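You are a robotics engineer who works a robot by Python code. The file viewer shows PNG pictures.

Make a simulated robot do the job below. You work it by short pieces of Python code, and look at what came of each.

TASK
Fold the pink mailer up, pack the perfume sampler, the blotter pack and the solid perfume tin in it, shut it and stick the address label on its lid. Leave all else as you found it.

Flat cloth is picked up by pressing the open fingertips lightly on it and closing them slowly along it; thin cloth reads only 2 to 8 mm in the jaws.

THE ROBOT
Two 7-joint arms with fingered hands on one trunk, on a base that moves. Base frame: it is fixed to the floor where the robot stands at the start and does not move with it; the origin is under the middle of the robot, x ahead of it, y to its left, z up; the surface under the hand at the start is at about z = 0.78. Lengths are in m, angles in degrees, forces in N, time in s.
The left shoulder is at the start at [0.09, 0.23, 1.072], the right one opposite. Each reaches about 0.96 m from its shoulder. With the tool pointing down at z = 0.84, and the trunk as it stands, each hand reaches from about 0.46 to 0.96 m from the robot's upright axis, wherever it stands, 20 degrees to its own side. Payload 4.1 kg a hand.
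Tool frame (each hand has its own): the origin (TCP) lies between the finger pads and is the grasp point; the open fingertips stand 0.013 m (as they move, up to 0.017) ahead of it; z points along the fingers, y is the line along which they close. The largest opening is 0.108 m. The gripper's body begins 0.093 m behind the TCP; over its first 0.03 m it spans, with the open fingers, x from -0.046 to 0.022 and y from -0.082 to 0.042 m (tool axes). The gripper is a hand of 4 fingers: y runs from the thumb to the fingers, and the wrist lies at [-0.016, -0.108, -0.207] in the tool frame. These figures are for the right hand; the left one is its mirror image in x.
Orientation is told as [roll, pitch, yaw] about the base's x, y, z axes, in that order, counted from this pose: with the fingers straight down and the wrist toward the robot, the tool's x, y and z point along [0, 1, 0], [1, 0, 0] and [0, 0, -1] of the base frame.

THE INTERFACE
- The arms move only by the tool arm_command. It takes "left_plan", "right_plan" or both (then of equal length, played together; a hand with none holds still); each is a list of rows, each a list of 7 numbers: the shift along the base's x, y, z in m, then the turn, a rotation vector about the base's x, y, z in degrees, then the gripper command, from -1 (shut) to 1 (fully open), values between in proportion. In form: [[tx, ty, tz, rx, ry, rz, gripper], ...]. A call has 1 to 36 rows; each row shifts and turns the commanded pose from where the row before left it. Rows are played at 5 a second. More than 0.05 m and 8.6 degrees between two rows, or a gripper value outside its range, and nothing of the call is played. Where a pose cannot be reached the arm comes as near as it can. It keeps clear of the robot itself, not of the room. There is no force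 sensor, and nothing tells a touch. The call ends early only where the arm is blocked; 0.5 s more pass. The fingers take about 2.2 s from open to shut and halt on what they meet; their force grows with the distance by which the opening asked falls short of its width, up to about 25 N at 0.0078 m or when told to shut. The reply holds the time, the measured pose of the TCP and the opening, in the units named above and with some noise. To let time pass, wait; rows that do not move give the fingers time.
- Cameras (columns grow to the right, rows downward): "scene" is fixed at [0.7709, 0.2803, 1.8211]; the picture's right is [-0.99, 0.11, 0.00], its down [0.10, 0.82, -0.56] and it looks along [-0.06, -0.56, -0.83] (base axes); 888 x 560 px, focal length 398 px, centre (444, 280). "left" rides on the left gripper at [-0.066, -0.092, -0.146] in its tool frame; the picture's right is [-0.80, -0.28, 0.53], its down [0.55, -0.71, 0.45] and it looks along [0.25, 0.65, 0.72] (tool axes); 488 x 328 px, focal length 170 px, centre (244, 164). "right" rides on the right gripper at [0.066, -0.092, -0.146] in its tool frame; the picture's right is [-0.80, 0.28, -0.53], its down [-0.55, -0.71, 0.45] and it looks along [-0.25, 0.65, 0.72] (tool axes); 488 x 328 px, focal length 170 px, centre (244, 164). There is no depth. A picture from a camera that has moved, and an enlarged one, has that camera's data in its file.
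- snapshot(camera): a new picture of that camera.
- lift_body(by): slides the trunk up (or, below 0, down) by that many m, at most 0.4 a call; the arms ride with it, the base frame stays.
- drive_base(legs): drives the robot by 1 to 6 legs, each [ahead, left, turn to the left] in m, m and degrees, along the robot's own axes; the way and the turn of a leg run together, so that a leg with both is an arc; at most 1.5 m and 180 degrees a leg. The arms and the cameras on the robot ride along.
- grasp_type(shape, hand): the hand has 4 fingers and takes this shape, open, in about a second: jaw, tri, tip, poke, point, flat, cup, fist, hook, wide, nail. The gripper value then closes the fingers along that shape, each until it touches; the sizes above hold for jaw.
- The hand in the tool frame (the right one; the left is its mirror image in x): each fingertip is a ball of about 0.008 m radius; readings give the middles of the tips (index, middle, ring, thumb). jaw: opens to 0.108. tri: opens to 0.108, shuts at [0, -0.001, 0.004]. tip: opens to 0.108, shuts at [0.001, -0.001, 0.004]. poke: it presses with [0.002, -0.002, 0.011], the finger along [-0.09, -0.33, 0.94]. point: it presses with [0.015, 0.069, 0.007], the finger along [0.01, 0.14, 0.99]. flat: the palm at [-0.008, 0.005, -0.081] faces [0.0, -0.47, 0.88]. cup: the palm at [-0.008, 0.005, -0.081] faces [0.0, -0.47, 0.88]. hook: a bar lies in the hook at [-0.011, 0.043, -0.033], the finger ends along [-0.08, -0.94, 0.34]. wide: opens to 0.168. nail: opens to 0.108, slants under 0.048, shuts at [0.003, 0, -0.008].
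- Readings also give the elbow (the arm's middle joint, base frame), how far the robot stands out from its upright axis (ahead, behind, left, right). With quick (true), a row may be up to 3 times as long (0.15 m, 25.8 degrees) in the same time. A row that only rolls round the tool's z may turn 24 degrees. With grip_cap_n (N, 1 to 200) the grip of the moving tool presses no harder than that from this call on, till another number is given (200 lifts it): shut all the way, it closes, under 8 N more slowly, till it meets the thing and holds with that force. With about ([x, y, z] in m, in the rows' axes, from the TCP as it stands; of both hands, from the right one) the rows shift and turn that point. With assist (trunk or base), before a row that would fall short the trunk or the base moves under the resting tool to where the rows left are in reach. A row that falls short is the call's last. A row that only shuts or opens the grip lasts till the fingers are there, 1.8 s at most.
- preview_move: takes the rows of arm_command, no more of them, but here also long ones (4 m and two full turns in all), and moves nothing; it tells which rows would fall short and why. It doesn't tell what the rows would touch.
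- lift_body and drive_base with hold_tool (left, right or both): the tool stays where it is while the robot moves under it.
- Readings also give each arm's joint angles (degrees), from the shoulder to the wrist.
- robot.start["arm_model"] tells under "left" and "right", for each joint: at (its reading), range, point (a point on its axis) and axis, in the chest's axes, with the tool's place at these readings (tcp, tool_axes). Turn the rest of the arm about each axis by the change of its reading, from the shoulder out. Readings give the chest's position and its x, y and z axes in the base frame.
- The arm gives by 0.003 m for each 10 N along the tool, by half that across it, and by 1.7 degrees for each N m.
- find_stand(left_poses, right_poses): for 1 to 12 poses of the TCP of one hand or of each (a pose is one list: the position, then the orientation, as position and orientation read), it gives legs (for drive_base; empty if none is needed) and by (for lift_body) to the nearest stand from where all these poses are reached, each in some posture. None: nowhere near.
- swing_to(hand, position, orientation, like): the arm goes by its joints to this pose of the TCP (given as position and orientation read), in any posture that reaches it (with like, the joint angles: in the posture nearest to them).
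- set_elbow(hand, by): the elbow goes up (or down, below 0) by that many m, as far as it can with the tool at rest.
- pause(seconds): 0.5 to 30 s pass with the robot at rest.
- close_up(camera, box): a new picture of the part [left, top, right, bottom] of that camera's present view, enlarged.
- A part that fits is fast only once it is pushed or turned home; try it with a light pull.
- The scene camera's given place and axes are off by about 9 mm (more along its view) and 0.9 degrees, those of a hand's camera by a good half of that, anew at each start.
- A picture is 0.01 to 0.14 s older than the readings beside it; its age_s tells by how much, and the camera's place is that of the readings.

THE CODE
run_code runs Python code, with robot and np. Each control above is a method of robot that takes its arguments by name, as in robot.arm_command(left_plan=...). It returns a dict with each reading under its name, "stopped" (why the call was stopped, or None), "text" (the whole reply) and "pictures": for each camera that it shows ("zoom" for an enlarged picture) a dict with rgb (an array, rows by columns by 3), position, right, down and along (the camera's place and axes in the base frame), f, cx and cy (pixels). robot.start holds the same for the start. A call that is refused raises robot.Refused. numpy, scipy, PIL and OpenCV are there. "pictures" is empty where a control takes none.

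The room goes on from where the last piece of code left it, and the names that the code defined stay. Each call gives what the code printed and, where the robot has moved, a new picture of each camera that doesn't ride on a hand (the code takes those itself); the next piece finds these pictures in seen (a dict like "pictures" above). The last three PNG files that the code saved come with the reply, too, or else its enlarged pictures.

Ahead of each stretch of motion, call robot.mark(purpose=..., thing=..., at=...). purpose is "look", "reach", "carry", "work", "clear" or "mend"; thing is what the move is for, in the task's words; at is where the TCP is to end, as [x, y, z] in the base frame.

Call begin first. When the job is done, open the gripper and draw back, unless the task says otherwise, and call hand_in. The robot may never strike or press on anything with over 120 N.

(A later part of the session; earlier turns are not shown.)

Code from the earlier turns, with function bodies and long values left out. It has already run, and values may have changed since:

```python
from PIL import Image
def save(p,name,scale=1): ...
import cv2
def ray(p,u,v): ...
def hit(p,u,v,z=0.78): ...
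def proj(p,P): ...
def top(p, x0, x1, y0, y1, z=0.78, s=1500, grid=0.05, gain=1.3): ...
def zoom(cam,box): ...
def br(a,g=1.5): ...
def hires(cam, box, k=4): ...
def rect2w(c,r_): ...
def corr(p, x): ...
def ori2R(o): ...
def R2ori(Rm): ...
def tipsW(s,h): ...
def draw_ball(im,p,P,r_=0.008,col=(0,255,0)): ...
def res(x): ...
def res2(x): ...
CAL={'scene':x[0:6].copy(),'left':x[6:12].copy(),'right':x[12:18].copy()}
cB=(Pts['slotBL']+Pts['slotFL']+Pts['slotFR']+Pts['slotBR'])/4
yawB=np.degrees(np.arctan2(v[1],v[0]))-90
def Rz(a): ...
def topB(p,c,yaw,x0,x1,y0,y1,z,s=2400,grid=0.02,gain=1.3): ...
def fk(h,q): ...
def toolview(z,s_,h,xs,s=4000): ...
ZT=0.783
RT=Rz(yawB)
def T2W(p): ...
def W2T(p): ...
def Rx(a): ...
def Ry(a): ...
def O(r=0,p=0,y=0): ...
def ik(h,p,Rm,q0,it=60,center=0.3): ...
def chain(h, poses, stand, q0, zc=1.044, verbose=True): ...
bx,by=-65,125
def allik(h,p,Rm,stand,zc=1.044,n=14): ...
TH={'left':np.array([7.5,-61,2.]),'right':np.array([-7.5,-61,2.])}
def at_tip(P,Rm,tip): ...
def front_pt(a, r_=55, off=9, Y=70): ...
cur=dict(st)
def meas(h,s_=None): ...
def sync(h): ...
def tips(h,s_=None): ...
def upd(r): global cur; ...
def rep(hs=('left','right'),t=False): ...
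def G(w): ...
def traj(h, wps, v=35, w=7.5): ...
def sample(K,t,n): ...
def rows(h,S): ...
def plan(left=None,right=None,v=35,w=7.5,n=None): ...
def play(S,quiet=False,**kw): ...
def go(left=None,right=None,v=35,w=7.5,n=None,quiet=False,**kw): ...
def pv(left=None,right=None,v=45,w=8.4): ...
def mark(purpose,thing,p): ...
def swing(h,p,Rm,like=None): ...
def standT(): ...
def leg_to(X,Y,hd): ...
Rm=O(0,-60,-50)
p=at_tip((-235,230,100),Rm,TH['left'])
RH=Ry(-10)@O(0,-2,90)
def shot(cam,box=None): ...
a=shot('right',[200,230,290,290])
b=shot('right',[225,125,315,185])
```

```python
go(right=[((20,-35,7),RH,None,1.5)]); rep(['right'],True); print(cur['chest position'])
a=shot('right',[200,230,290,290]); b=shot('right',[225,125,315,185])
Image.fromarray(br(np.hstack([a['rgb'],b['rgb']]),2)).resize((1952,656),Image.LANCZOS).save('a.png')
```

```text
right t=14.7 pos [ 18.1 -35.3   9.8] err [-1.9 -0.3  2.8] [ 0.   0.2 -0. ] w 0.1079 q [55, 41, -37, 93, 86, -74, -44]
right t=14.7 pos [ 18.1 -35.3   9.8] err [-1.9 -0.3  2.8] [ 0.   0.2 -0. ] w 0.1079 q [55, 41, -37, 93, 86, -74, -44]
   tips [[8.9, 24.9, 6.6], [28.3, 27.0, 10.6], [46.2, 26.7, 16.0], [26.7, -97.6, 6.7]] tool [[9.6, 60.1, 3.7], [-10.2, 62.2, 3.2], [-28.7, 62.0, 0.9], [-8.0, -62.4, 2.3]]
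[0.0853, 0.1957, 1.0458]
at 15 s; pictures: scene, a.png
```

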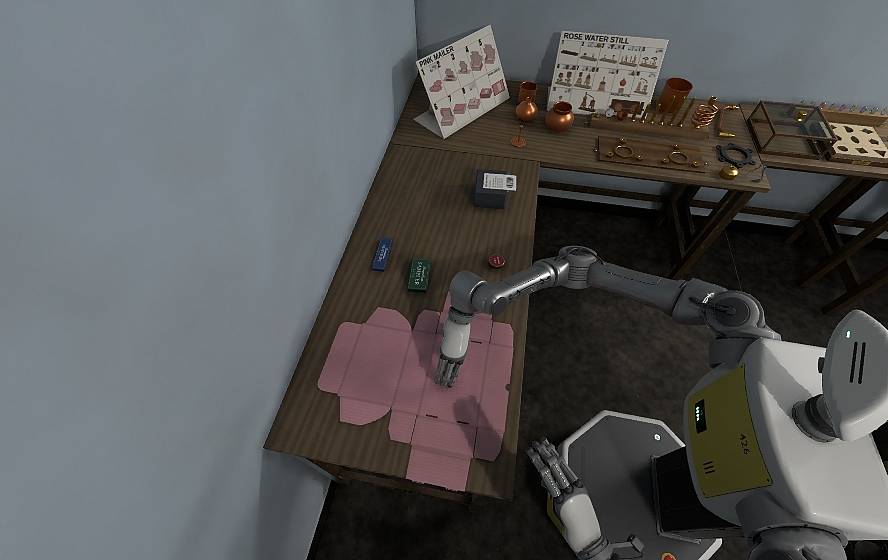

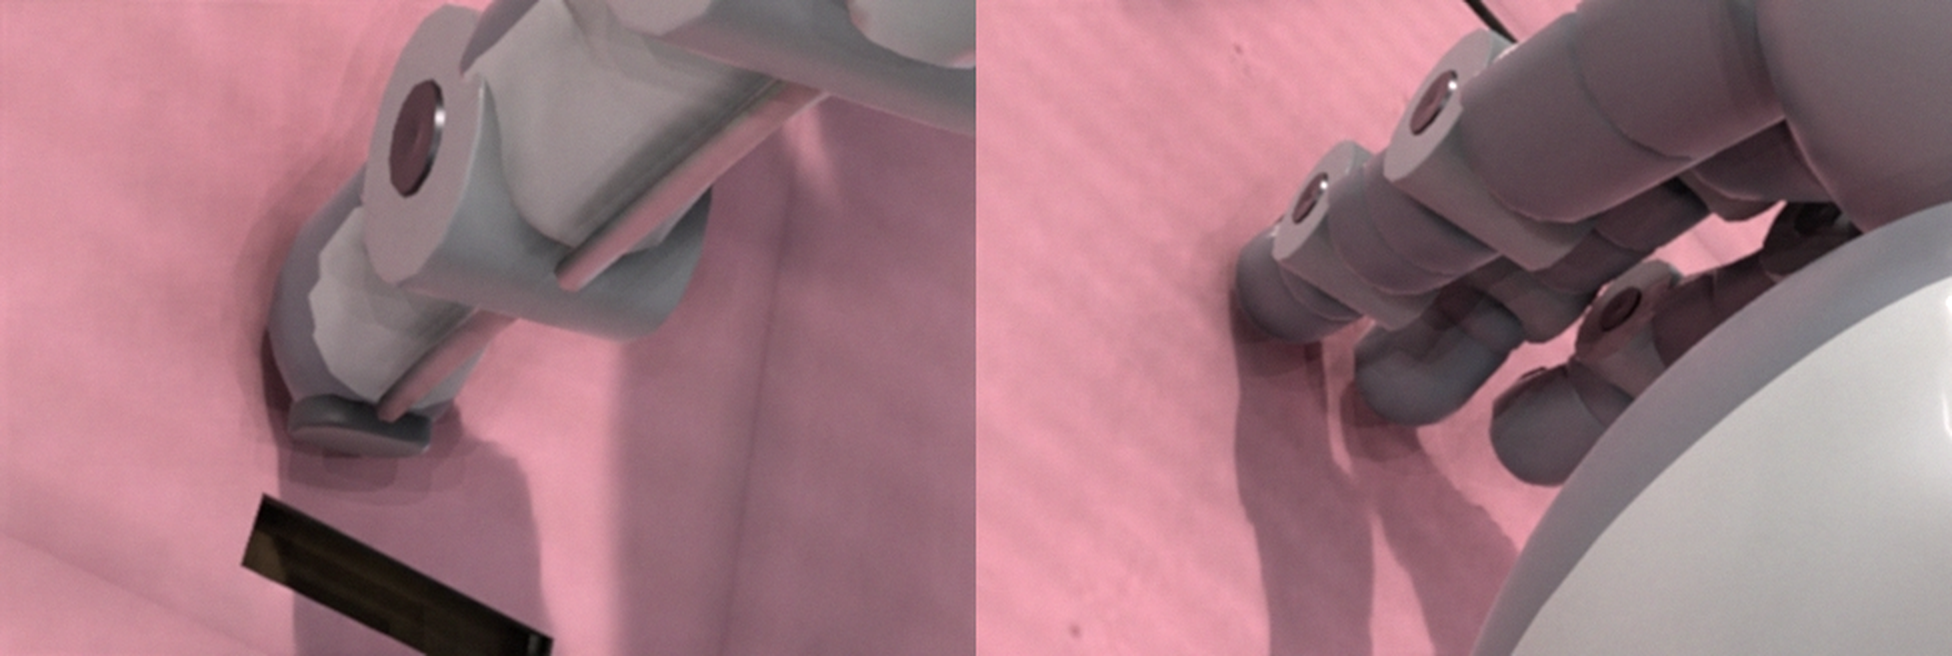

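```python
mark('work','pink mailer',(20+bx,-35+by,8))
RF0=O(0,-72,-50)
go(right=[((20+bx,-35+by,7.5),RH,None,13)],left=[(at_tip((-240,235,-25),RF0,TH['left']),RF0,None)]); rep(t=True)
S1=corr(hires('scene',[330,300,600,560],4),CAL['scene'])
Image.fromarray(topB(S1,cB,yawB,-0.3,0.35,-0.2,0.45,ZT-0.001,s=2000,grid=0.05)).save('a.png')
save(shot('left'),'b.png',2.5)
```

```text
left t=18.0 pos [-234.8  217.6   33.2] err [ 0.   0.4 -0.4] [-0.1  0.1 -0.1] w 0.1076 q [22, 72, -64, 120, -118, -44, 171]
right t=18.0 pos [-47.1  88.5   9.3] err [-2.1 -1.5  1.8] [ 0.   0.  -0.2] w 0.1078 q [55, 33, -44, 105, 73, -72, -25]
left t=18.0 pos [-234.8  217.6   33.2] err [ 0.   0.4 -0.4] [-0.1  0.1 -0.1] w 0.1076 q [22, 72, -64, 120, -118, -44, 171]
   tips [[-226.6, 194.4, 90.2], [-212.9, 206.0, 90.4], [-200.9, 220.6, 91.4], [-239.8, 235.6, -25.2]] tool [[-8.7, 61.3, 4.3], [9.3, 61.5, 4.1], [27.9, 61.4, 0.5], [7.9, -60.8, 1.8]]
right t=18.0 pos [-47.1  88.5   9.3] err [-2.1 -1.5  1.8] [ 0.   0.  -0.2] w 0.1078 q [55, 33, -44, 105, 73, -72, -25]
   tips [[-54.6, 148.7, 5.9], [-36.6, 150.7, 10.1], [-18.8, 150.3, 15.6], [-39.4, 27.8, 7.3]] tool [[8.2, 60.1, 4.1], [-10.2, 62.2, 3.2], [-28.7, 62.0, 0.9], [-7.4, -60.7, 1.2]]
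at 18 s; pictures: scene, a.png, b.png
```

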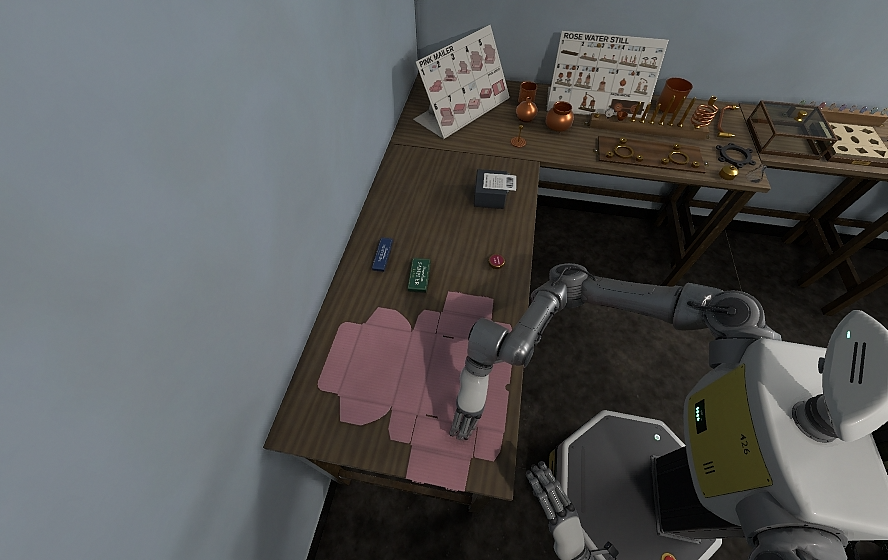

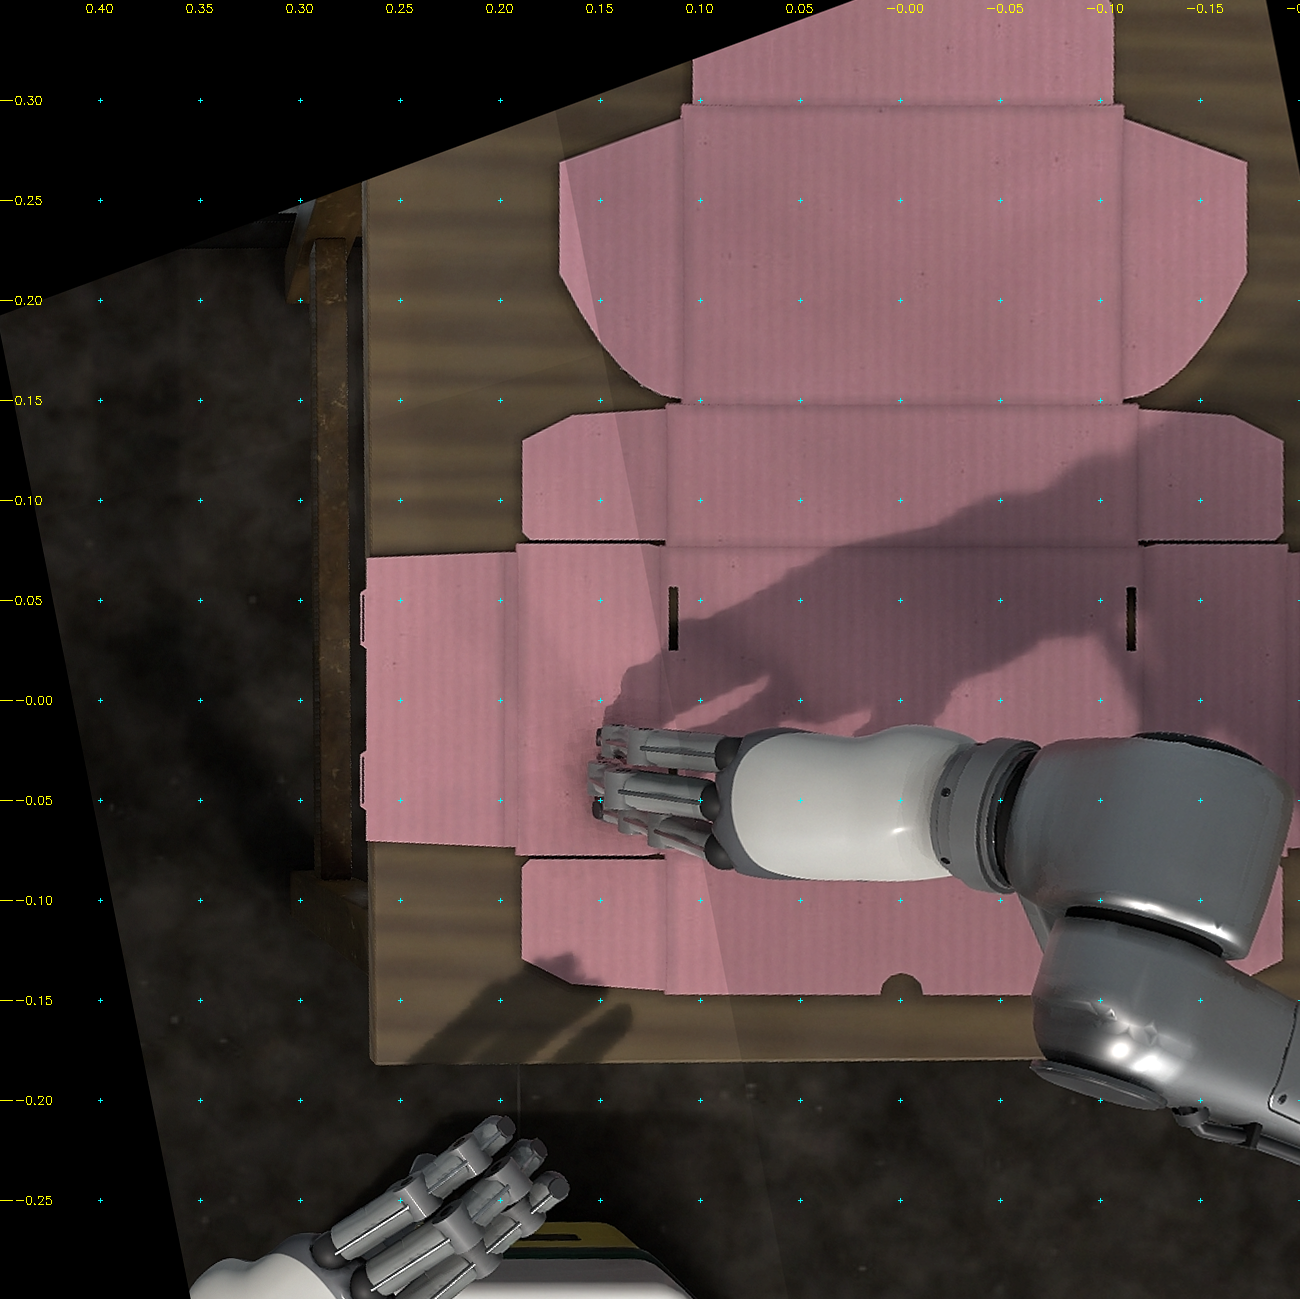

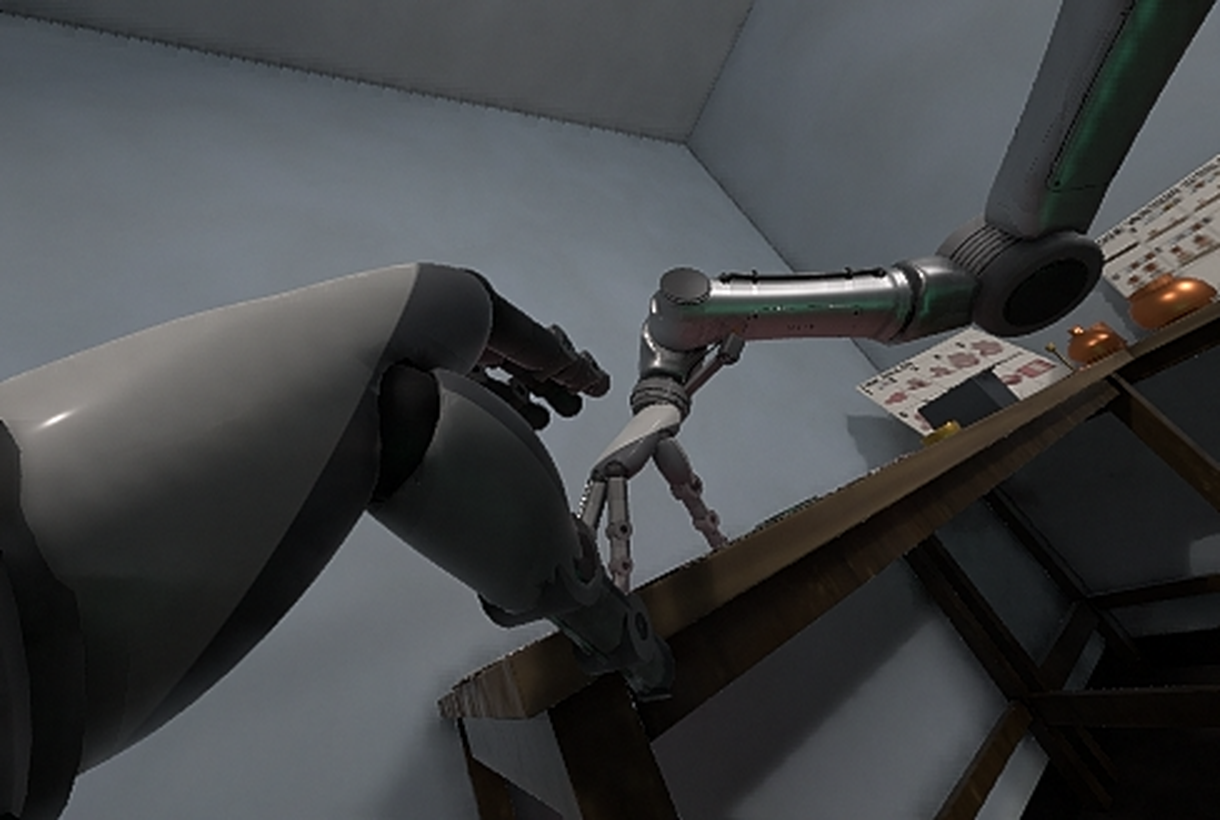

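```python
def thumb(h,w):
    u=w/108.; t=np.array([-1+8.5*u,-9-52*u,3-u])
    return t if h=='left' else t*[-1,1,1]
RE=O(0,-78,-72)
p1=at_tip((-215,305,-22),O(0,-75,-60),thumb('left',80)); p2=at_tip((-120,315,-20),RE,thumb('left',45)); p3=at_tip((-42,285,-18),RE,thumb('left',40))
WP=[(p1,O(0,-75,-60),G(80)),(p2,RE,G(45)),(p3,RE,G(40))]
pv(left=WP); pv(left=WP+[(p3+[0,-30,35],None,None),(p3+[-65,95,35],None,None)])
stand=standT()
for q,m,e in allik('left',p3,RE,stand,n=16): print(np.round(q),m,e)
chain('left',[('a',p1,O(0,-75,-60)),('b',p2,RE),('c',p3,RE),('d',p3+[-65,95,35],RE)],stand,cur['left_joint angles'])
print(W2T(cur['left_elbow']))
```

```text
7 rows: left hand would fall short: row 2, 3, 4, 5, 6, 7 (row 2: joint 3, 7 at its end (1 is at the shoulder); short by 0.013 m and 2.0 degrees; another posture of the arm reaches the last pose; with assist the robot looks for a place from which the rows are in reach)
left fingertips at the last pose, as now bent (base frame): [[0.739, 0.165, 0.852], [0.758, 0.165, 0.853], [0.776, 0.169, 0.854], [0.755, 0.192, 0.733]]
11 rows: left hand would fall short: row 2, 3, 4, 5, 6, 7, 10, 11 (row 2: joint 3, 7 at its end (1 is at the shoulder); short by 0.016 m and 2.0 degrees; another posture of the arm reaches the last pose; with assist the robot looks for a place from which the rows are in reach)
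left fingertips at the last pose, as now bent (base frame): [[0.707, 0.276, 0.887], [0.726, 0.275, 0.888], [0.744, 0.279, 0.889], [0.723, 0.303, 0.768]]
[ 30.  48. -52.  74.  13.  64.  47.] 50.83254777957865 [-413.94718835  577.95043025   41.20638209]
[ 23.  14.  22.  82. 119. -82. -74.] 33.09048919594224 [-430.8476064   420.63137523  -67.09286711]
[  55.   56.  -83.   64. -139.  -77. -135.] 24.62285248604468 [-336.04354399  588.50193206  163.44272347]
a          [  71   72 -128  103 -112  -83  170] err 0.009 12.7 margin 2 elbow [-370  638  272] wrist [-314  499  -25]
b          [  79   56 -139   75 -107 -101  170] err 0.025 34.2 margin 2 elbow [-292  563  265] wrist [-177  532  -45]
c          [  77   50 -132   62 -105  -97  170] err 0.032 44.1 margin 2 elbow [-272  533  241] wrist [-100  504  -41]
d          [  82   61 -142   71 -107 -105  170] err 0.031 43.2 margin 2 elbow [-312  586  291] wrist [-165  599   -7]
[-500.41002374  674.72988407  141.4       ]
at 18 s; pictures: scene
```

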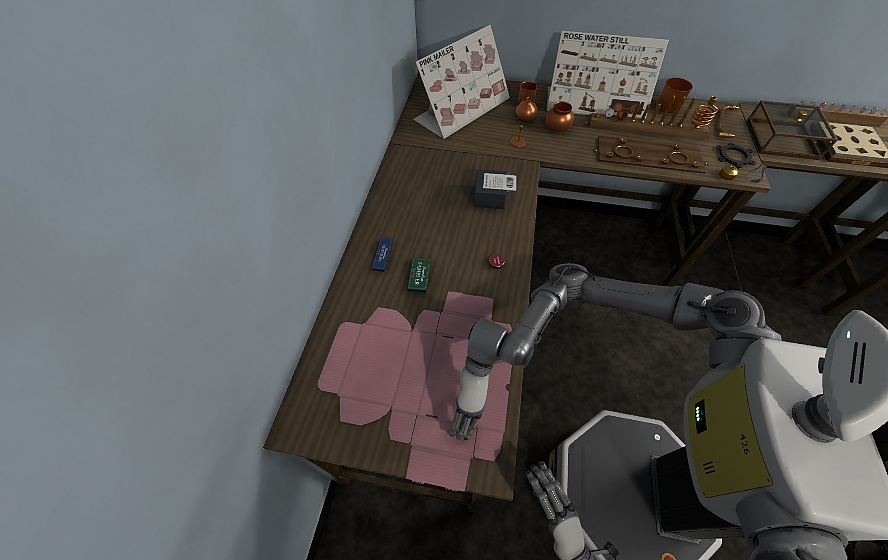

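```python
def chestT():
    A=np.array(cur['chest axes']).T; return W2T(cur['chest position']),RT.T@A
def armT(h,q):
    c,A=chestT(); p,Rm,pts,axs=fk(h,q); return c+A@p*1000,A@Rm,c+1000*pts@A.T,axs@A.T
def nullwalk(h,q,sgn,n=40,step=4):
    q=np.array(q,float); p0,R0_,_,_=fk(h,q); prev=None; out=[]
    for k in range(n):
        pp,RR,pts,axs=fk(h,q); J=np.vstack([np.cross(axs,pp-pts).T,0.25*axs.T]); nv=np.linalg.svd(J)[2][-1]
        if prev is None:
            dz=fk(h,q+nv*0.1)[2][3][2]-pts[3][2]; nv*=np.sign(dz)*sgn
        elif nv@prev<0: nv=-nv
        prev=nv; q=ik(h,p0,R0_,q+nv*step*2,it=4,center=0)[0]; out.append((q.copy(),armT(h,q)[2][3]))
    return out
for q,e in nullwalk('left',cur['left_joint angles'],-1)[::3]: print(np.round(q).astype(int),np.round(e))
print(armT('left',cur['left_joint angles'])[0],meas('left')[0])
```

```text
[  20   71  -60  120 -120  -42  170] [-508.  678.  132.]
[  17   70  -56  120 -122  -40  170] [-518.  678.  124.]
[  16   70  -55  120 -122  -40  170] [-520.  678.  122.]
[  16   70  -55  120 -122  -40  170] [-520.  678.  122.]
[  16   70  -55  120 -122  -40  170] [-520.  678.  122.]
[  16   70  -55  120 -122  -40  170] [-520.  678.  122.]
[  16   70  -55  120 -122  -40  170] [-520.  678.  122.]
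[  16   70  -55  120 -122  -40  170] [-520.  678.  122.]
[  16   70  -55  120 -122  -40  170] [-520.  678.  122.]
[  16   70  -55  120 -122  -40  170] [-520.  678.  122.]
[  16   70  -55  120 -122  -40  170] [-520.  678.  122.]
[  16   70  -55  120 -122  -40  170] [-520.  678.  122.]
[  16   70  -55  120 -122  -40  170] [-520.  678.  122.]
[  16   70  -55  120 -122  -40  170] [-520.  678.  122.]
[-237.99351004  220.44296345   34.2895146 ] [-234.83308386  217.55886683   33.2       ]
at 18 s; pictures: none, as the robot has not moved
```

```python
def handpts(h,w=108):
    u=w/108.; sx=1 if h=='right' else -1
    P=[]
    for x_ in(9,-10,-28):
        P+=[(x_,8+53*u,4),(x_,18+42*u,-18),(x_,32+25*u,-45),(x_*1.1,30,-90)]
    P+=[(1-8*u,-9-52*u,3),(-3-4*u,-18-40*u,-18),(-7,-32-20*u,-45),(-10,-40,-100),(66,-92,-146),(-16,-75,-163),(-16,-108,-207)]
    return np.array(P,float)*[sx,1,1]
def simswing(h,q1,n=13):
    q0=np.array(cur[h+'_joint angles'])
    for t in np.linspace(0,1,n):
        p,Rm,pts,_=armT(h,q0+(np.array(q1)-q0)*t); P=p+handpts(h)@Rm.T
        d=np.linalg.norm(np.maximum(0,np.stack([-180-P[:,0],P[:,1]-265,P[:,2]],1)),axis=1)
        print('%.2f'%t,np.round(p),'z axis',np.round(Rm[:,2],2),'table clearance %.0f'%d.min())
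pS=at_tip((-110,350,-10),RE,thumb('left',108))
sol=allik('left',pS,RE,stand,n=12)
for q,m,e in sol: print(np.round(q),m,e)
simswing('left',sol[0][0])
for q,e in nullwalk('left',cur['left_joint angles'],1,n=60)[::4]: print(np.round(q).astype(int),np.round(e))
```

```text
[ 18.  57. -41.  89.  10.  62.  51.] 52.76682669179418 [-490.44000268  633.24907533   58.86318789]
[ 14.  18.  26.  97. 125. -81. -64.] 33.5102423476002 [-488.33976123  454.63652799  -80.99124684]
[  45.   71.  -71.   81. -144.  -74. -133.] 19.931336311672965 [-413.84573922  655.46250609  191.11344566]
0.00 [-238.  220.   34.] z axis [ 0.61 -0.73 -0.31] table clearance 63
0.08 [-195.  235.    1.] z axis [ 0.65 -0.6  -0.46] table clearance 28
0.17 [-165.  252.  -33.] z axis [ 0.63 -0.49 -0.6 ] table clearance 13
0.25 [-147.  266.  -64.] z axis [ 0.57 -0.4  -0.72] table clearance 0
0.33 [-139.  276.  -88.] z axis [ 0.47 -0.36 -0.8 ] table clearance 0
0.42 [-138.  281. -103.] z axis [ 0.37 -0.36 -0.86] table clearance 0
0.50 [-140.  282. -109.] z axis [ 0.28 -0.39 -0.88] table clearance 0
0.58 [-143.  281. -103.] z axis [ 0.2  -0.47 -0.86] table clearance 0
0.67 [-144.  280.  -87.] z axis [ 0.15 -0.56 -0.81] table clearance 0
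0.75 [-141.  282.  -61.] z axis [ 0.14 -0.68 -0.72] table clearance 0
0.83 [-134.  291.  -28.] z axis [ 0.16 -0.79 -0.59] table clearance 14
0.92 [-124.  309.   10.] z axis [ 0.21 -0.88 -0.42] table clearance 66
1.00 [-113.  339.   50.] z axis [ 0.3  -0.93 -0.21] table clearance 85
[  26   73  -69  120 -115  -47  169] [-487.  678.  150.]
[  43   74  -92  119 -108  -58  163] [-436.  669.  189.]
[  60   70 -115  119 -102  -71  159] [-383.  646.  226.]
[  75   62 -136  118  -95  -86  157] [-323.  601.  260.]
[  81   56 -145  118  -91  -95  156] [-290.  565.  275.]
[  81   56 -145  118  -91  -95  156] [-290.  565.  275.]
[  81   56 -145  118  -91  -95  156] [-290.  565.  275.]
[  81   56 -145  118  -91  -95  156] [-290.  565.  275.]
[  81   56 -145  118  -91  -95  156] [-290.  565.  275.]
[  81   56 -145  118  -91  -95  156] [-290.  565.  275.]
[  81   56 -145  118  -91  -95  156] [-290.  565.  275.]
[  81   56 -145  118  -91  -95  156] [-290.  565.  275.]
[  81   56 -145  118  -91  -95  156] [-290.  565.  275.]
[  81   56 -145  118  -91  -95  156] [-290.  565.  275.]
[  81   56 -145  118  -91  -95  156] [-290.  565.  275.]
at 18 s; pictures: none, as the robot has not moved
```

```python
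mark('reach','pink mailer',p3)
go(left=[((-280,310,75),O(0,-66,-48),G(60))])
pS=np.array([-100,385,35.])
sol=allik('left',pS,RE,stand,n=10); print([np.round(s_[0]) for s_ in sol])
simswing('left',sol[0][0])
```

```text
left t=19.4 pos [-279.3  311.6   75.7] err [0.7 1.6 0.7] [-0.3  0.1 -0.1] w 0.059 q [60, 95, -114, 128, -112, -63, 173]
[array([ 20.,  58., -43.,  79.,  11.,  71.,  53.]), array([ 17.,  21.,  30.,  87., 126., -89., -67.]), array([  47.,   70.,  -75.,   70., -144.,  -82., -130.])]
0.00 [-283.  314.   77.] z axis [ 0.61 -0.68 -0.4 ] table clearance 134
0.08 [-229.  328.   26.] z axis [ 0.65 -0.51 -0.56] table clearance 84
0.17 [-187.  344.  -21.] z axis [ 0.63 -0.34 -0.69] table clearance 42
0.25 [-159.  358.  -62.] z axis [ 0.56 -0.21 -0.8 ] table clearance 48
0.33 [-142.  366.  -96.] z axis [ 0.46 -0.13 -0.88] table clearance 53
0.42 [-135.  365. -120.] z axis [ 0.34 -0.11 -0.93] table clearance 51
0.50 [-133.  357. -133.] z axis [ 0.22 -0.15 -0.96] table clearance 40
0.58 [-132.  344. -133.] z axis [ 0.13 -0.24 -0.96] table clearance 25
0.67 [-131.  329. -118.] z axis [ 0.07 -0.38 -0.92] table clearance 10
0.75 [-126.  320.  -91.] z axis [ 0.05 -0.55 -0.83] table clearance 4
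0.83 [-117.  323.  -53.] z axis [ 0.08 -0.72 -0.69] table clearance 14
0.92 [-107.  344.  -10.] z axis [ 0.17 -0.86 -0.48] table clearance 63
1.00 [-100.  386.   32.] z axis [ 0.3  -0.93 -0.21] table clearance 132
at 19 s; pictures: scene
```

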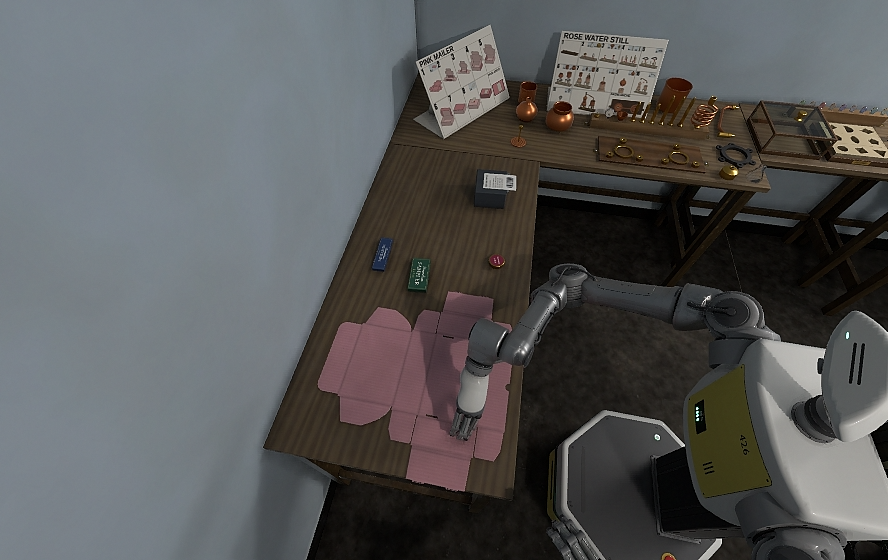

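```python
pS=np.array([-110,430,80.])
sol=allik('left',pS,RE,stand,n=10); print([np.round(s_[0]) for s_ in sol])
simswing('left',sol[0][0],7)
try:
    swing('left',pS,RE,like=sol[0][0])
except robot.Refused as e: print(e)
pv(left=[(p3,RE,G(40)),(p3+[0,-30,35],None,None),(p3+[-65,95,35],None,None)])
```

```text
[array([ 16.,  57., -27.,  78.,   2.,  73.,  65.]), array([ 19.,  24.,  36.,  88., 128., -90., -60.])]
0.00 [-283.  314.   77.] z axis [ 0.61 -0.68 -0.4 ] table clearance 134
0.17 [-183.  337.  -10.] z axis [ 0.64 -0.37 -0.67] table clearance 43
0.33 [-127.  355.  -73.] z axis [ 0.49 -0.17 -0.85] table clearance 44
0.50 [-108.  351.  -99.] z axis [ 0.28 -0.19 -0.94] table clearance 36
0.67 [-104.  335.  -76.] z axis [ 0.13 -0.41 -0.9 ] table clearance 19
0.83 [-100.  348.   -7.] z axis [ 0.13 -0.73 -0.67] table clearance 55
1.00 [-109.  431.   77.] z axis [ 0.3  -0.93 -0.21] table clearance 178
left t=24.2 pos [-109.6  430.5   79.4] err [ 0.4  0.5 -0.6] [-0.3 -0.1 -0.3] w 0.06 q [78, 72, -138, 90, 59, 101, 19]
9 rows: every row is in reach
left fingertips at the last pose, as now bent (base frame): [[0.708, 0.28, 0.864], [0.726, 0.28, 0.865], [0.743, 0.284, 0.865], [0.72, 0.297, 0.791]]
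at 25 s; pictures: scene
```

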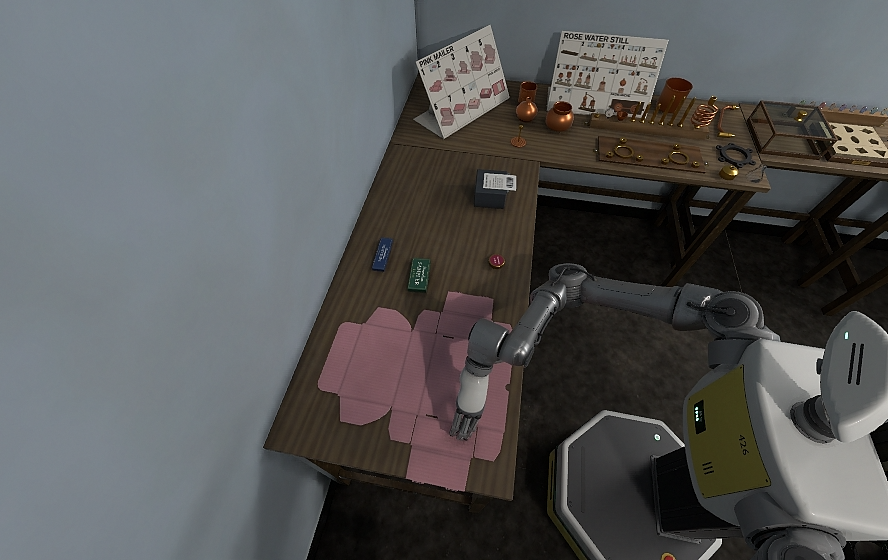

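```python
mark('reach','pink mailer',p3)
go(left=[(p3+[-15,40,5],RE,G(46)),(p3,RE,G(46),18)]); rep(['left'],True)
def ovl(p,hs=('left','right'),g=1.5,k=1):
    q=dict(p); im=br(p['rgb'],g)
    if k!=1:
        im=cv2.resize(im,None,fx=k,fy=k,interpolation=cv2.INTER_CUBIC)
        for kk in('f','cx','cy'): q[kk]=q[kk]*k
    im=np.ascontiguousarray(im); q['rgb']=im
    for h in hs:
        for P in tips(h):
            if (T2W(P)-q['position'])@q['along']>0.02: draw_ball(im,q,T2W(P),0.0075)
    return q
def line3(q,P,col=(255,255,0),closed=False):
    P=np.array([T2W(x_) for x_ in P]); 
    if closed: P=np.vstack([P,P[:1]])
    for a,b in zip(P[:-1],P[1:]):
        S_=a+(b-a)*np.linspace(0,1,12)[:,None]; S_=S_[(S_-q['position'])@q['along']>0.02]
        if len(S_)>1:
            uv=np.clip(proj(q,S_[[0,-1]]),-2e4,2e4); cv2.line(q['rgb'],tuple(np.round((uv[0]-.5)*16).astype(int).tolist()),tuple(np.round((uv[1]-.5)*16).astype(int).tolist()),col,1,cv2.LINE_AA,4)
q=ovl(shot('left',[170,110,380,290]),k=3,g=2)
line3(q,[(-180,264.5,-2.5),(300,264.5,-2.5)]); line3(q,[(-70,266.5,-1),(-55,266.5,-1),(-53,270,-1),(-28,270,-1),(-26,266.5,-1),(26,266.5,-1),(28,270,-1),(53,270,-1),(55,266.5,-1),(70,266.5,-1)],(255,0,0))
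save(q,'a.png')
save(ovl(shot('scene',[420,450,540,530])),'b.png',1.5)
```

```text
left t=27.6 pos [-42.9 281.9  10.4] err [0.1 0.7 0.2] [-0.2 -0.  -0.3] w 0.0463 q [66, 57, -117, 84, 62, 84, 16]
left t=27.6 pos [-42.9 281.9  10.4] err [0.1 0.7 0.2] [-0.2 -0.  -0.3] w 0.0463 q [66, 57, -117, 84, 62, 84, 16]
   tips [[-47.3, 269.2, 39.5], [-29.9, 274.4, 40.1], [-15.8, 283.9, 40.5], [-41.2, 285.4, -21.3]] tool [[-8.0, 30.7, 4.6], [10.1, 31.4, 4.8], [26.4, 30.8, 0.1], [2.7, -31.6, 3.8]]
at 30 s; pictures: scene, a.png, b.png
```

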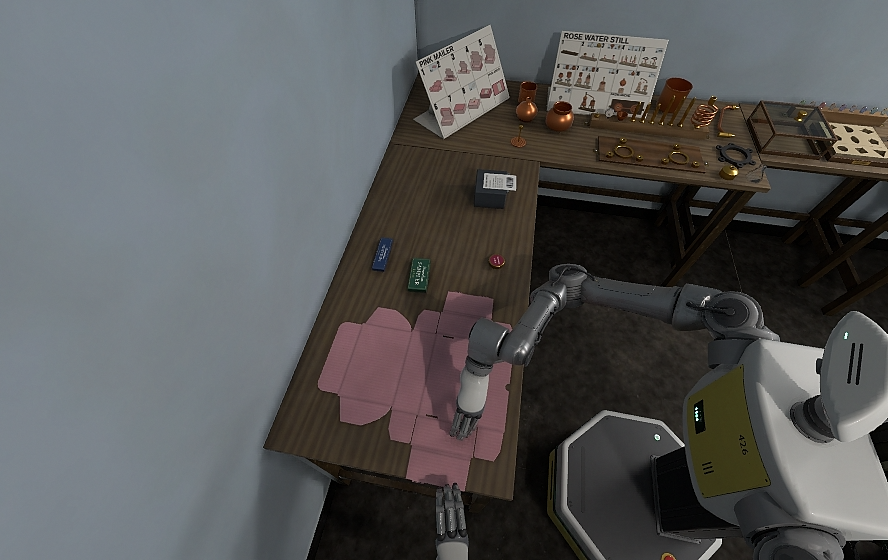

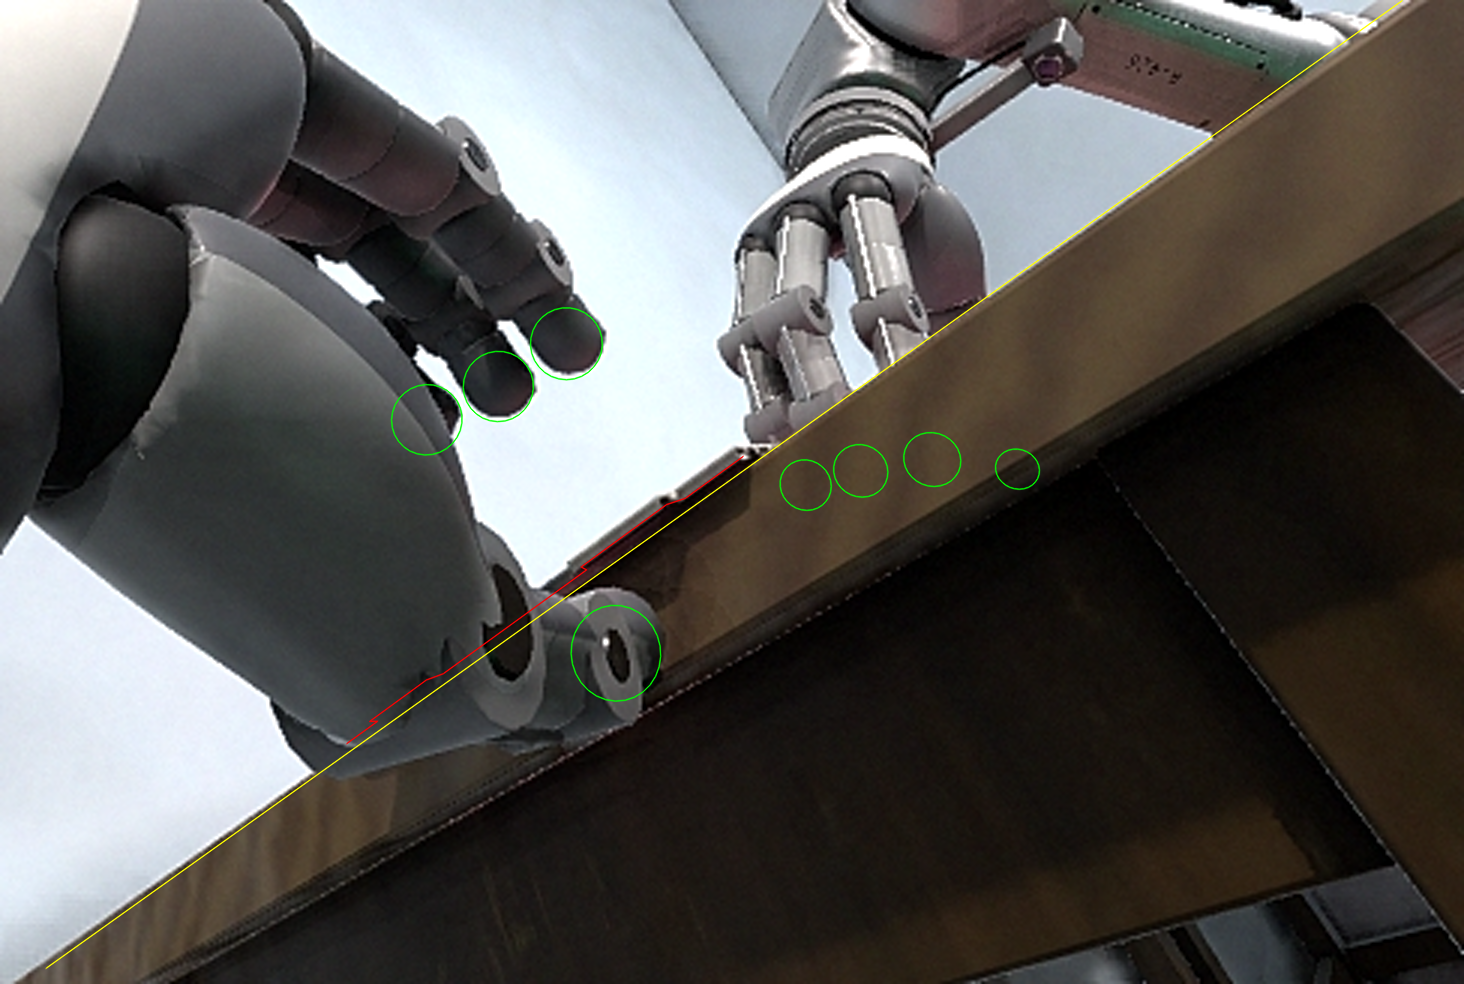

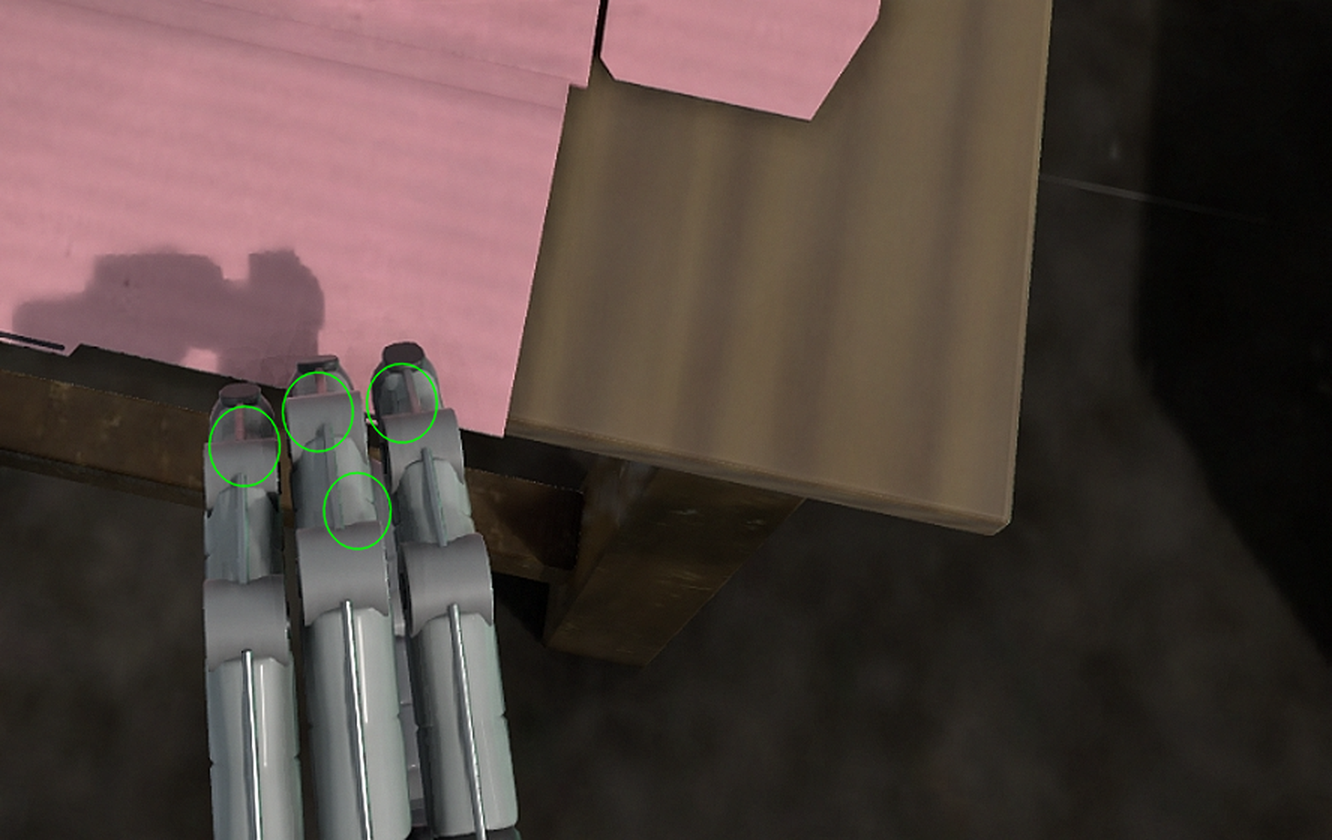

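```python
tl=1000*np.array(cur['left_fingertips'][3])
mark('work','pink mailer',at_tip((-41,250,15),RE,tl))
go(left=[(at_tip((-41,Y,z),RE,tl),RE,None) for Y,z in[(275.5,-14),(275,-2),(273,4),(268,10),(258,14),(250,15)]],v=6); rep(['left'],True)
save(ovl(shot('left',[170,110,380,290]),k=3,g=2),'a.png')
save(ovl(shot('scene',[390,400,550,520])),'b.png',1.5)
```

```text
left t=33.4 pos [-42.  247.3  47.6] err [0.7 0.9 0.9] [-0.1 -0.  -0.1] w 0.046 q [70, 59, -116, 92, 64, 78, 13]
left t=33.4 pos [-42.  247.3  47.6] err [0.7 0.9 0.9] [-0.1 -0.  -0.1] w 0.046 q [70, 59, -116, 92, 64, 78, 13]
   tips [[-46.3, 234.5, 76.7], [-29.0, 239.8, 77.3], [-14.9, 249.3, 77.7], [-40.3, 250.8, 15.9]] tool [[-8.0, 30.7, 4.6], [10.1, 31.4, 4.8], [26.4, 30.8, 0.1], [2.7, -31.6, 3.8]]
at 36 s; pictures: scene, a.png, b.png
```

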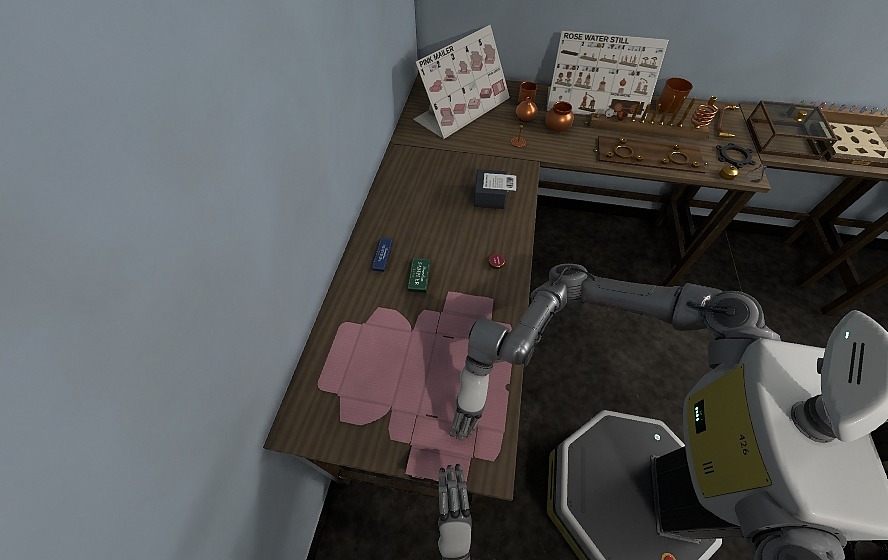

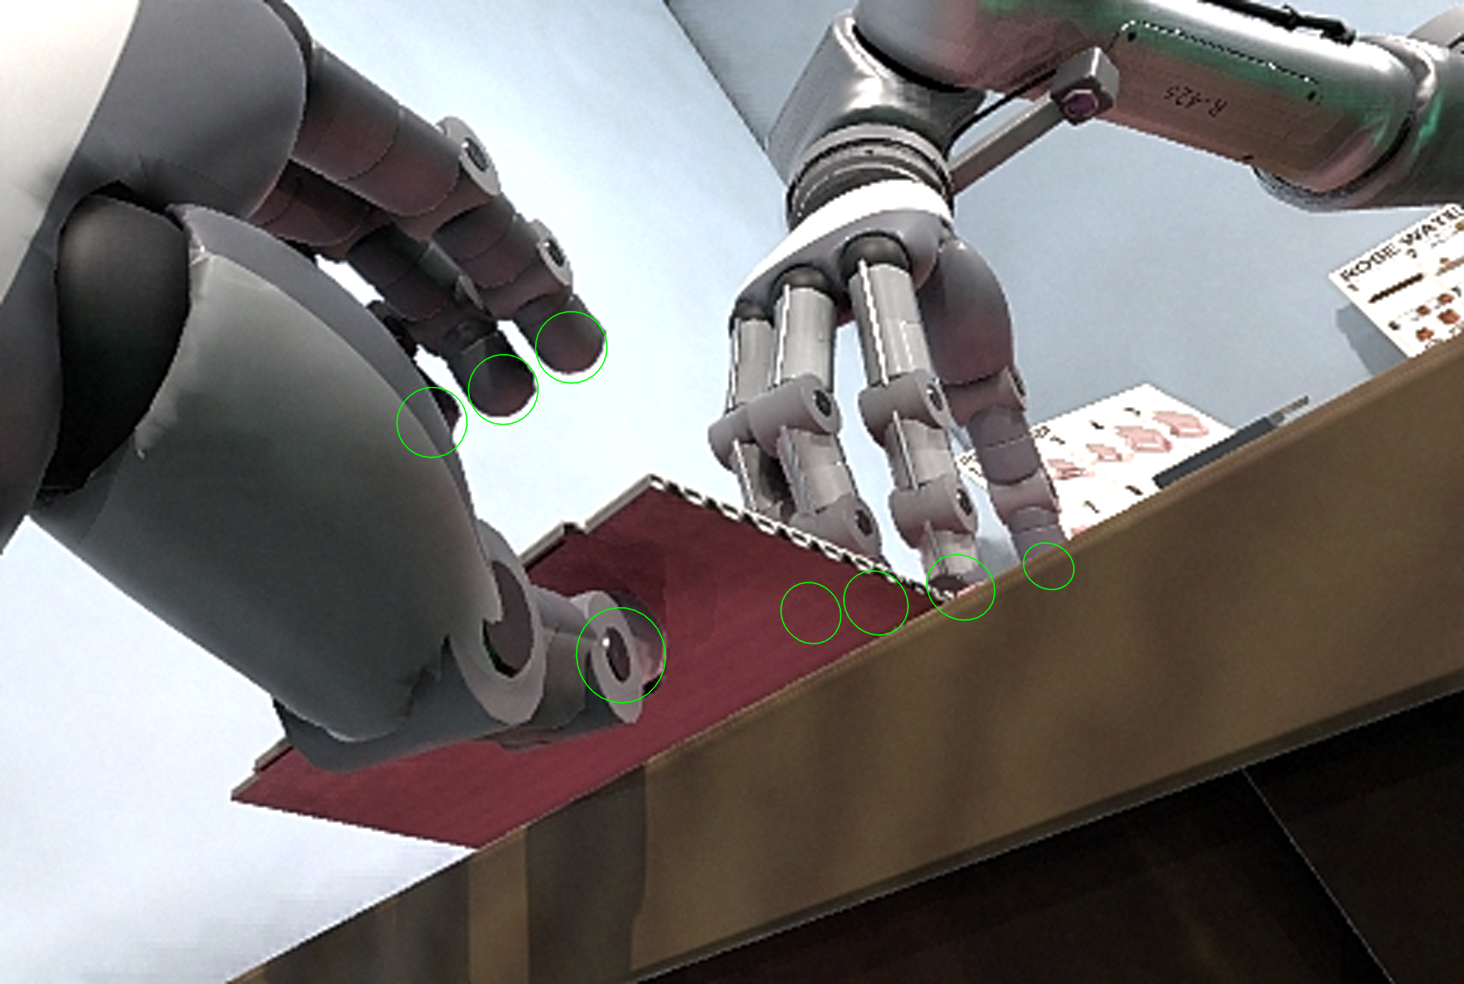

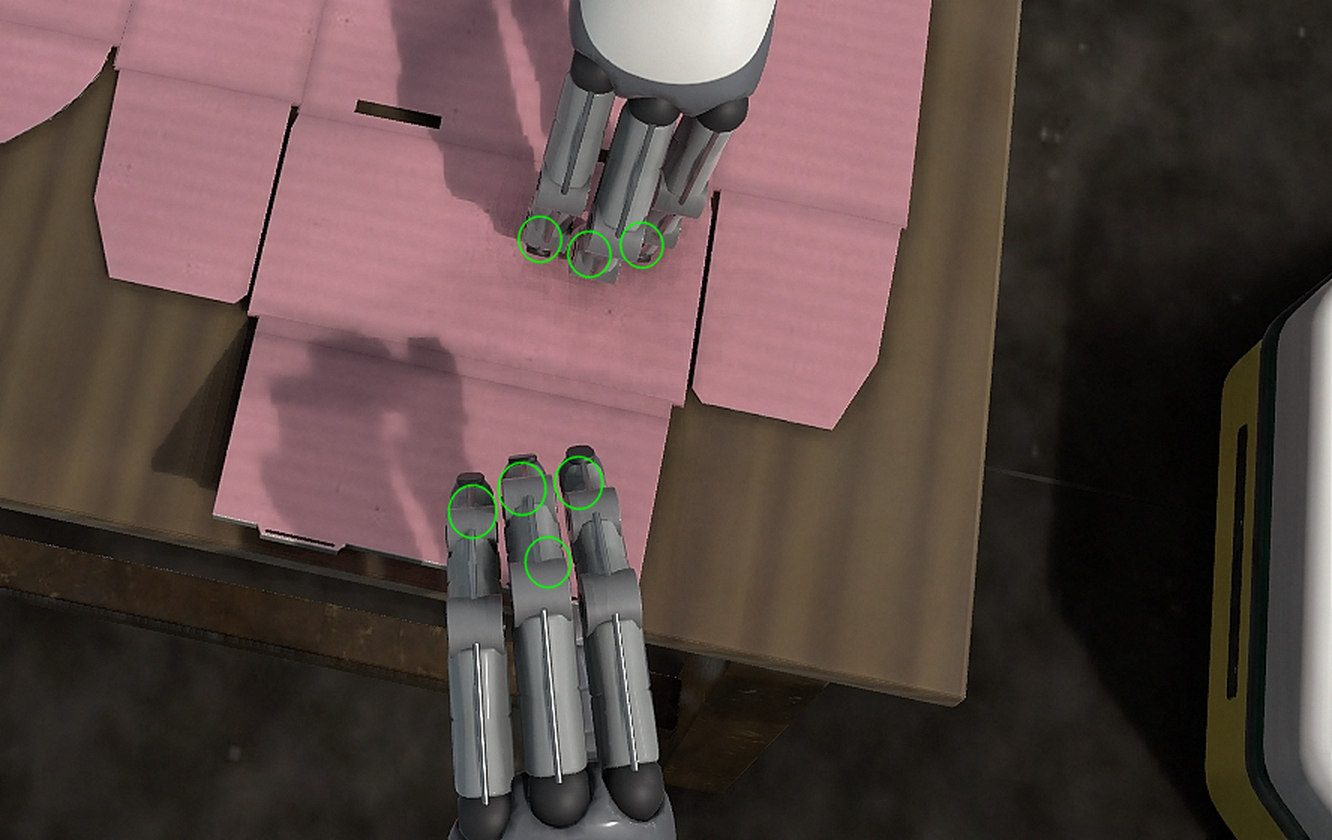

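```python
pp=at_tip((-41,246,14),RE,thumb('left',0))
mark('reach','pink mailer',pp)
go(left=[(pp,RE,-1.,4)],right=[((20+bx,-35+by,32),RH,None)],grip_cap_n=15)
go(left=[(None,None,-1.)],n=1); rep(['left'],True)
save(ovl(shot('left',[170,110,380,290]),k=3,g=2),'b.png')
mark('carry','pink mailer',pp+[bx,by,-8])
go(left=[(pp+[bx*.3,by*.3,-2],RE,-1.),(pp+[bx,by,-8],RE,-1.)],v=14); rep(['left'],True)
S1=corr(hires('scene',[330,300,600,560],4),CAL['scene'])
Image.fromarray(topB(S1,cB,yawB,-0.3,0.35,-0.2,0.45,ZT-0.001,s=2000,grid=0.05)).save('a.png')
```

```text
left t=38.3 pos [-40.5 247.9  22.9] err [-0.2  0.6 -0.5] [-0.   0.1 -0.2] w 0.0265 q [68, 56, -115, 88, 63, 80, 13]
right t=38.3 pos [-46.2  88.8  31.6] err [-1.2 -1.2 -0.4] [-0.2  0.1  0.1] w 0.1056 q [57, 33, -43, 106, 75, -74, -23]
left t=39.1 pos [-40.6 247.7  23.3] err [-0.2  0.4 -0.1] [-0.1 -0.  -0.2] w 0.0147 q [68, 56, -115, 88, 63, 80, 13]
left t=39.1 pos [-40.6 247.7  23.3] err [-0.2  0.4 -0.1] [-0.1 -0.  -0.2] w 0.0147 q [68, 56, -115, 88, 63, 80, 13]
   tips [[-47.0, 241.2, 33.8], [-29.8, 245.8, 35.4], [-14.2, 253.2, 36.8], [-42.9, 248.7, 19.7]] tool [[-8.1, 11.1, 2.0], [9.7, 12.9, 2.5], [26.8, 13.8, 0.0], [-1.9, -3.9, -0.9]]
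left t=41.8 pos [-105.3  371.9   14.8] err [ 0.1 -0.4 -0.6] [-0.1 -0.  -0.1] w 0.0086 q [63, 68, -120, 88, 55, 92, 16]
left t=41.8 pos [-105.3  371.9   14.8] err [ 0.1 -0.4 -0.6] [-0.1 -0.  -0.1] w 0.0086 q [63, 68, -120, 88, 55, 92, 16]
   tips [[-112.4, 365.0, 23.7], [-94.0, 369.4, 25.4], [-78.9, 376.3, 27.6], [-107.8, 371.4, 11.3]] tool [[-8.9, 9.6, 2.5], [10.0, 11.6, 3.5], [26.5, 13.3, 1.2], [-2.5, -3.5, 0.4]]
at 42 s; pictures: scene, b.png, a.png
```

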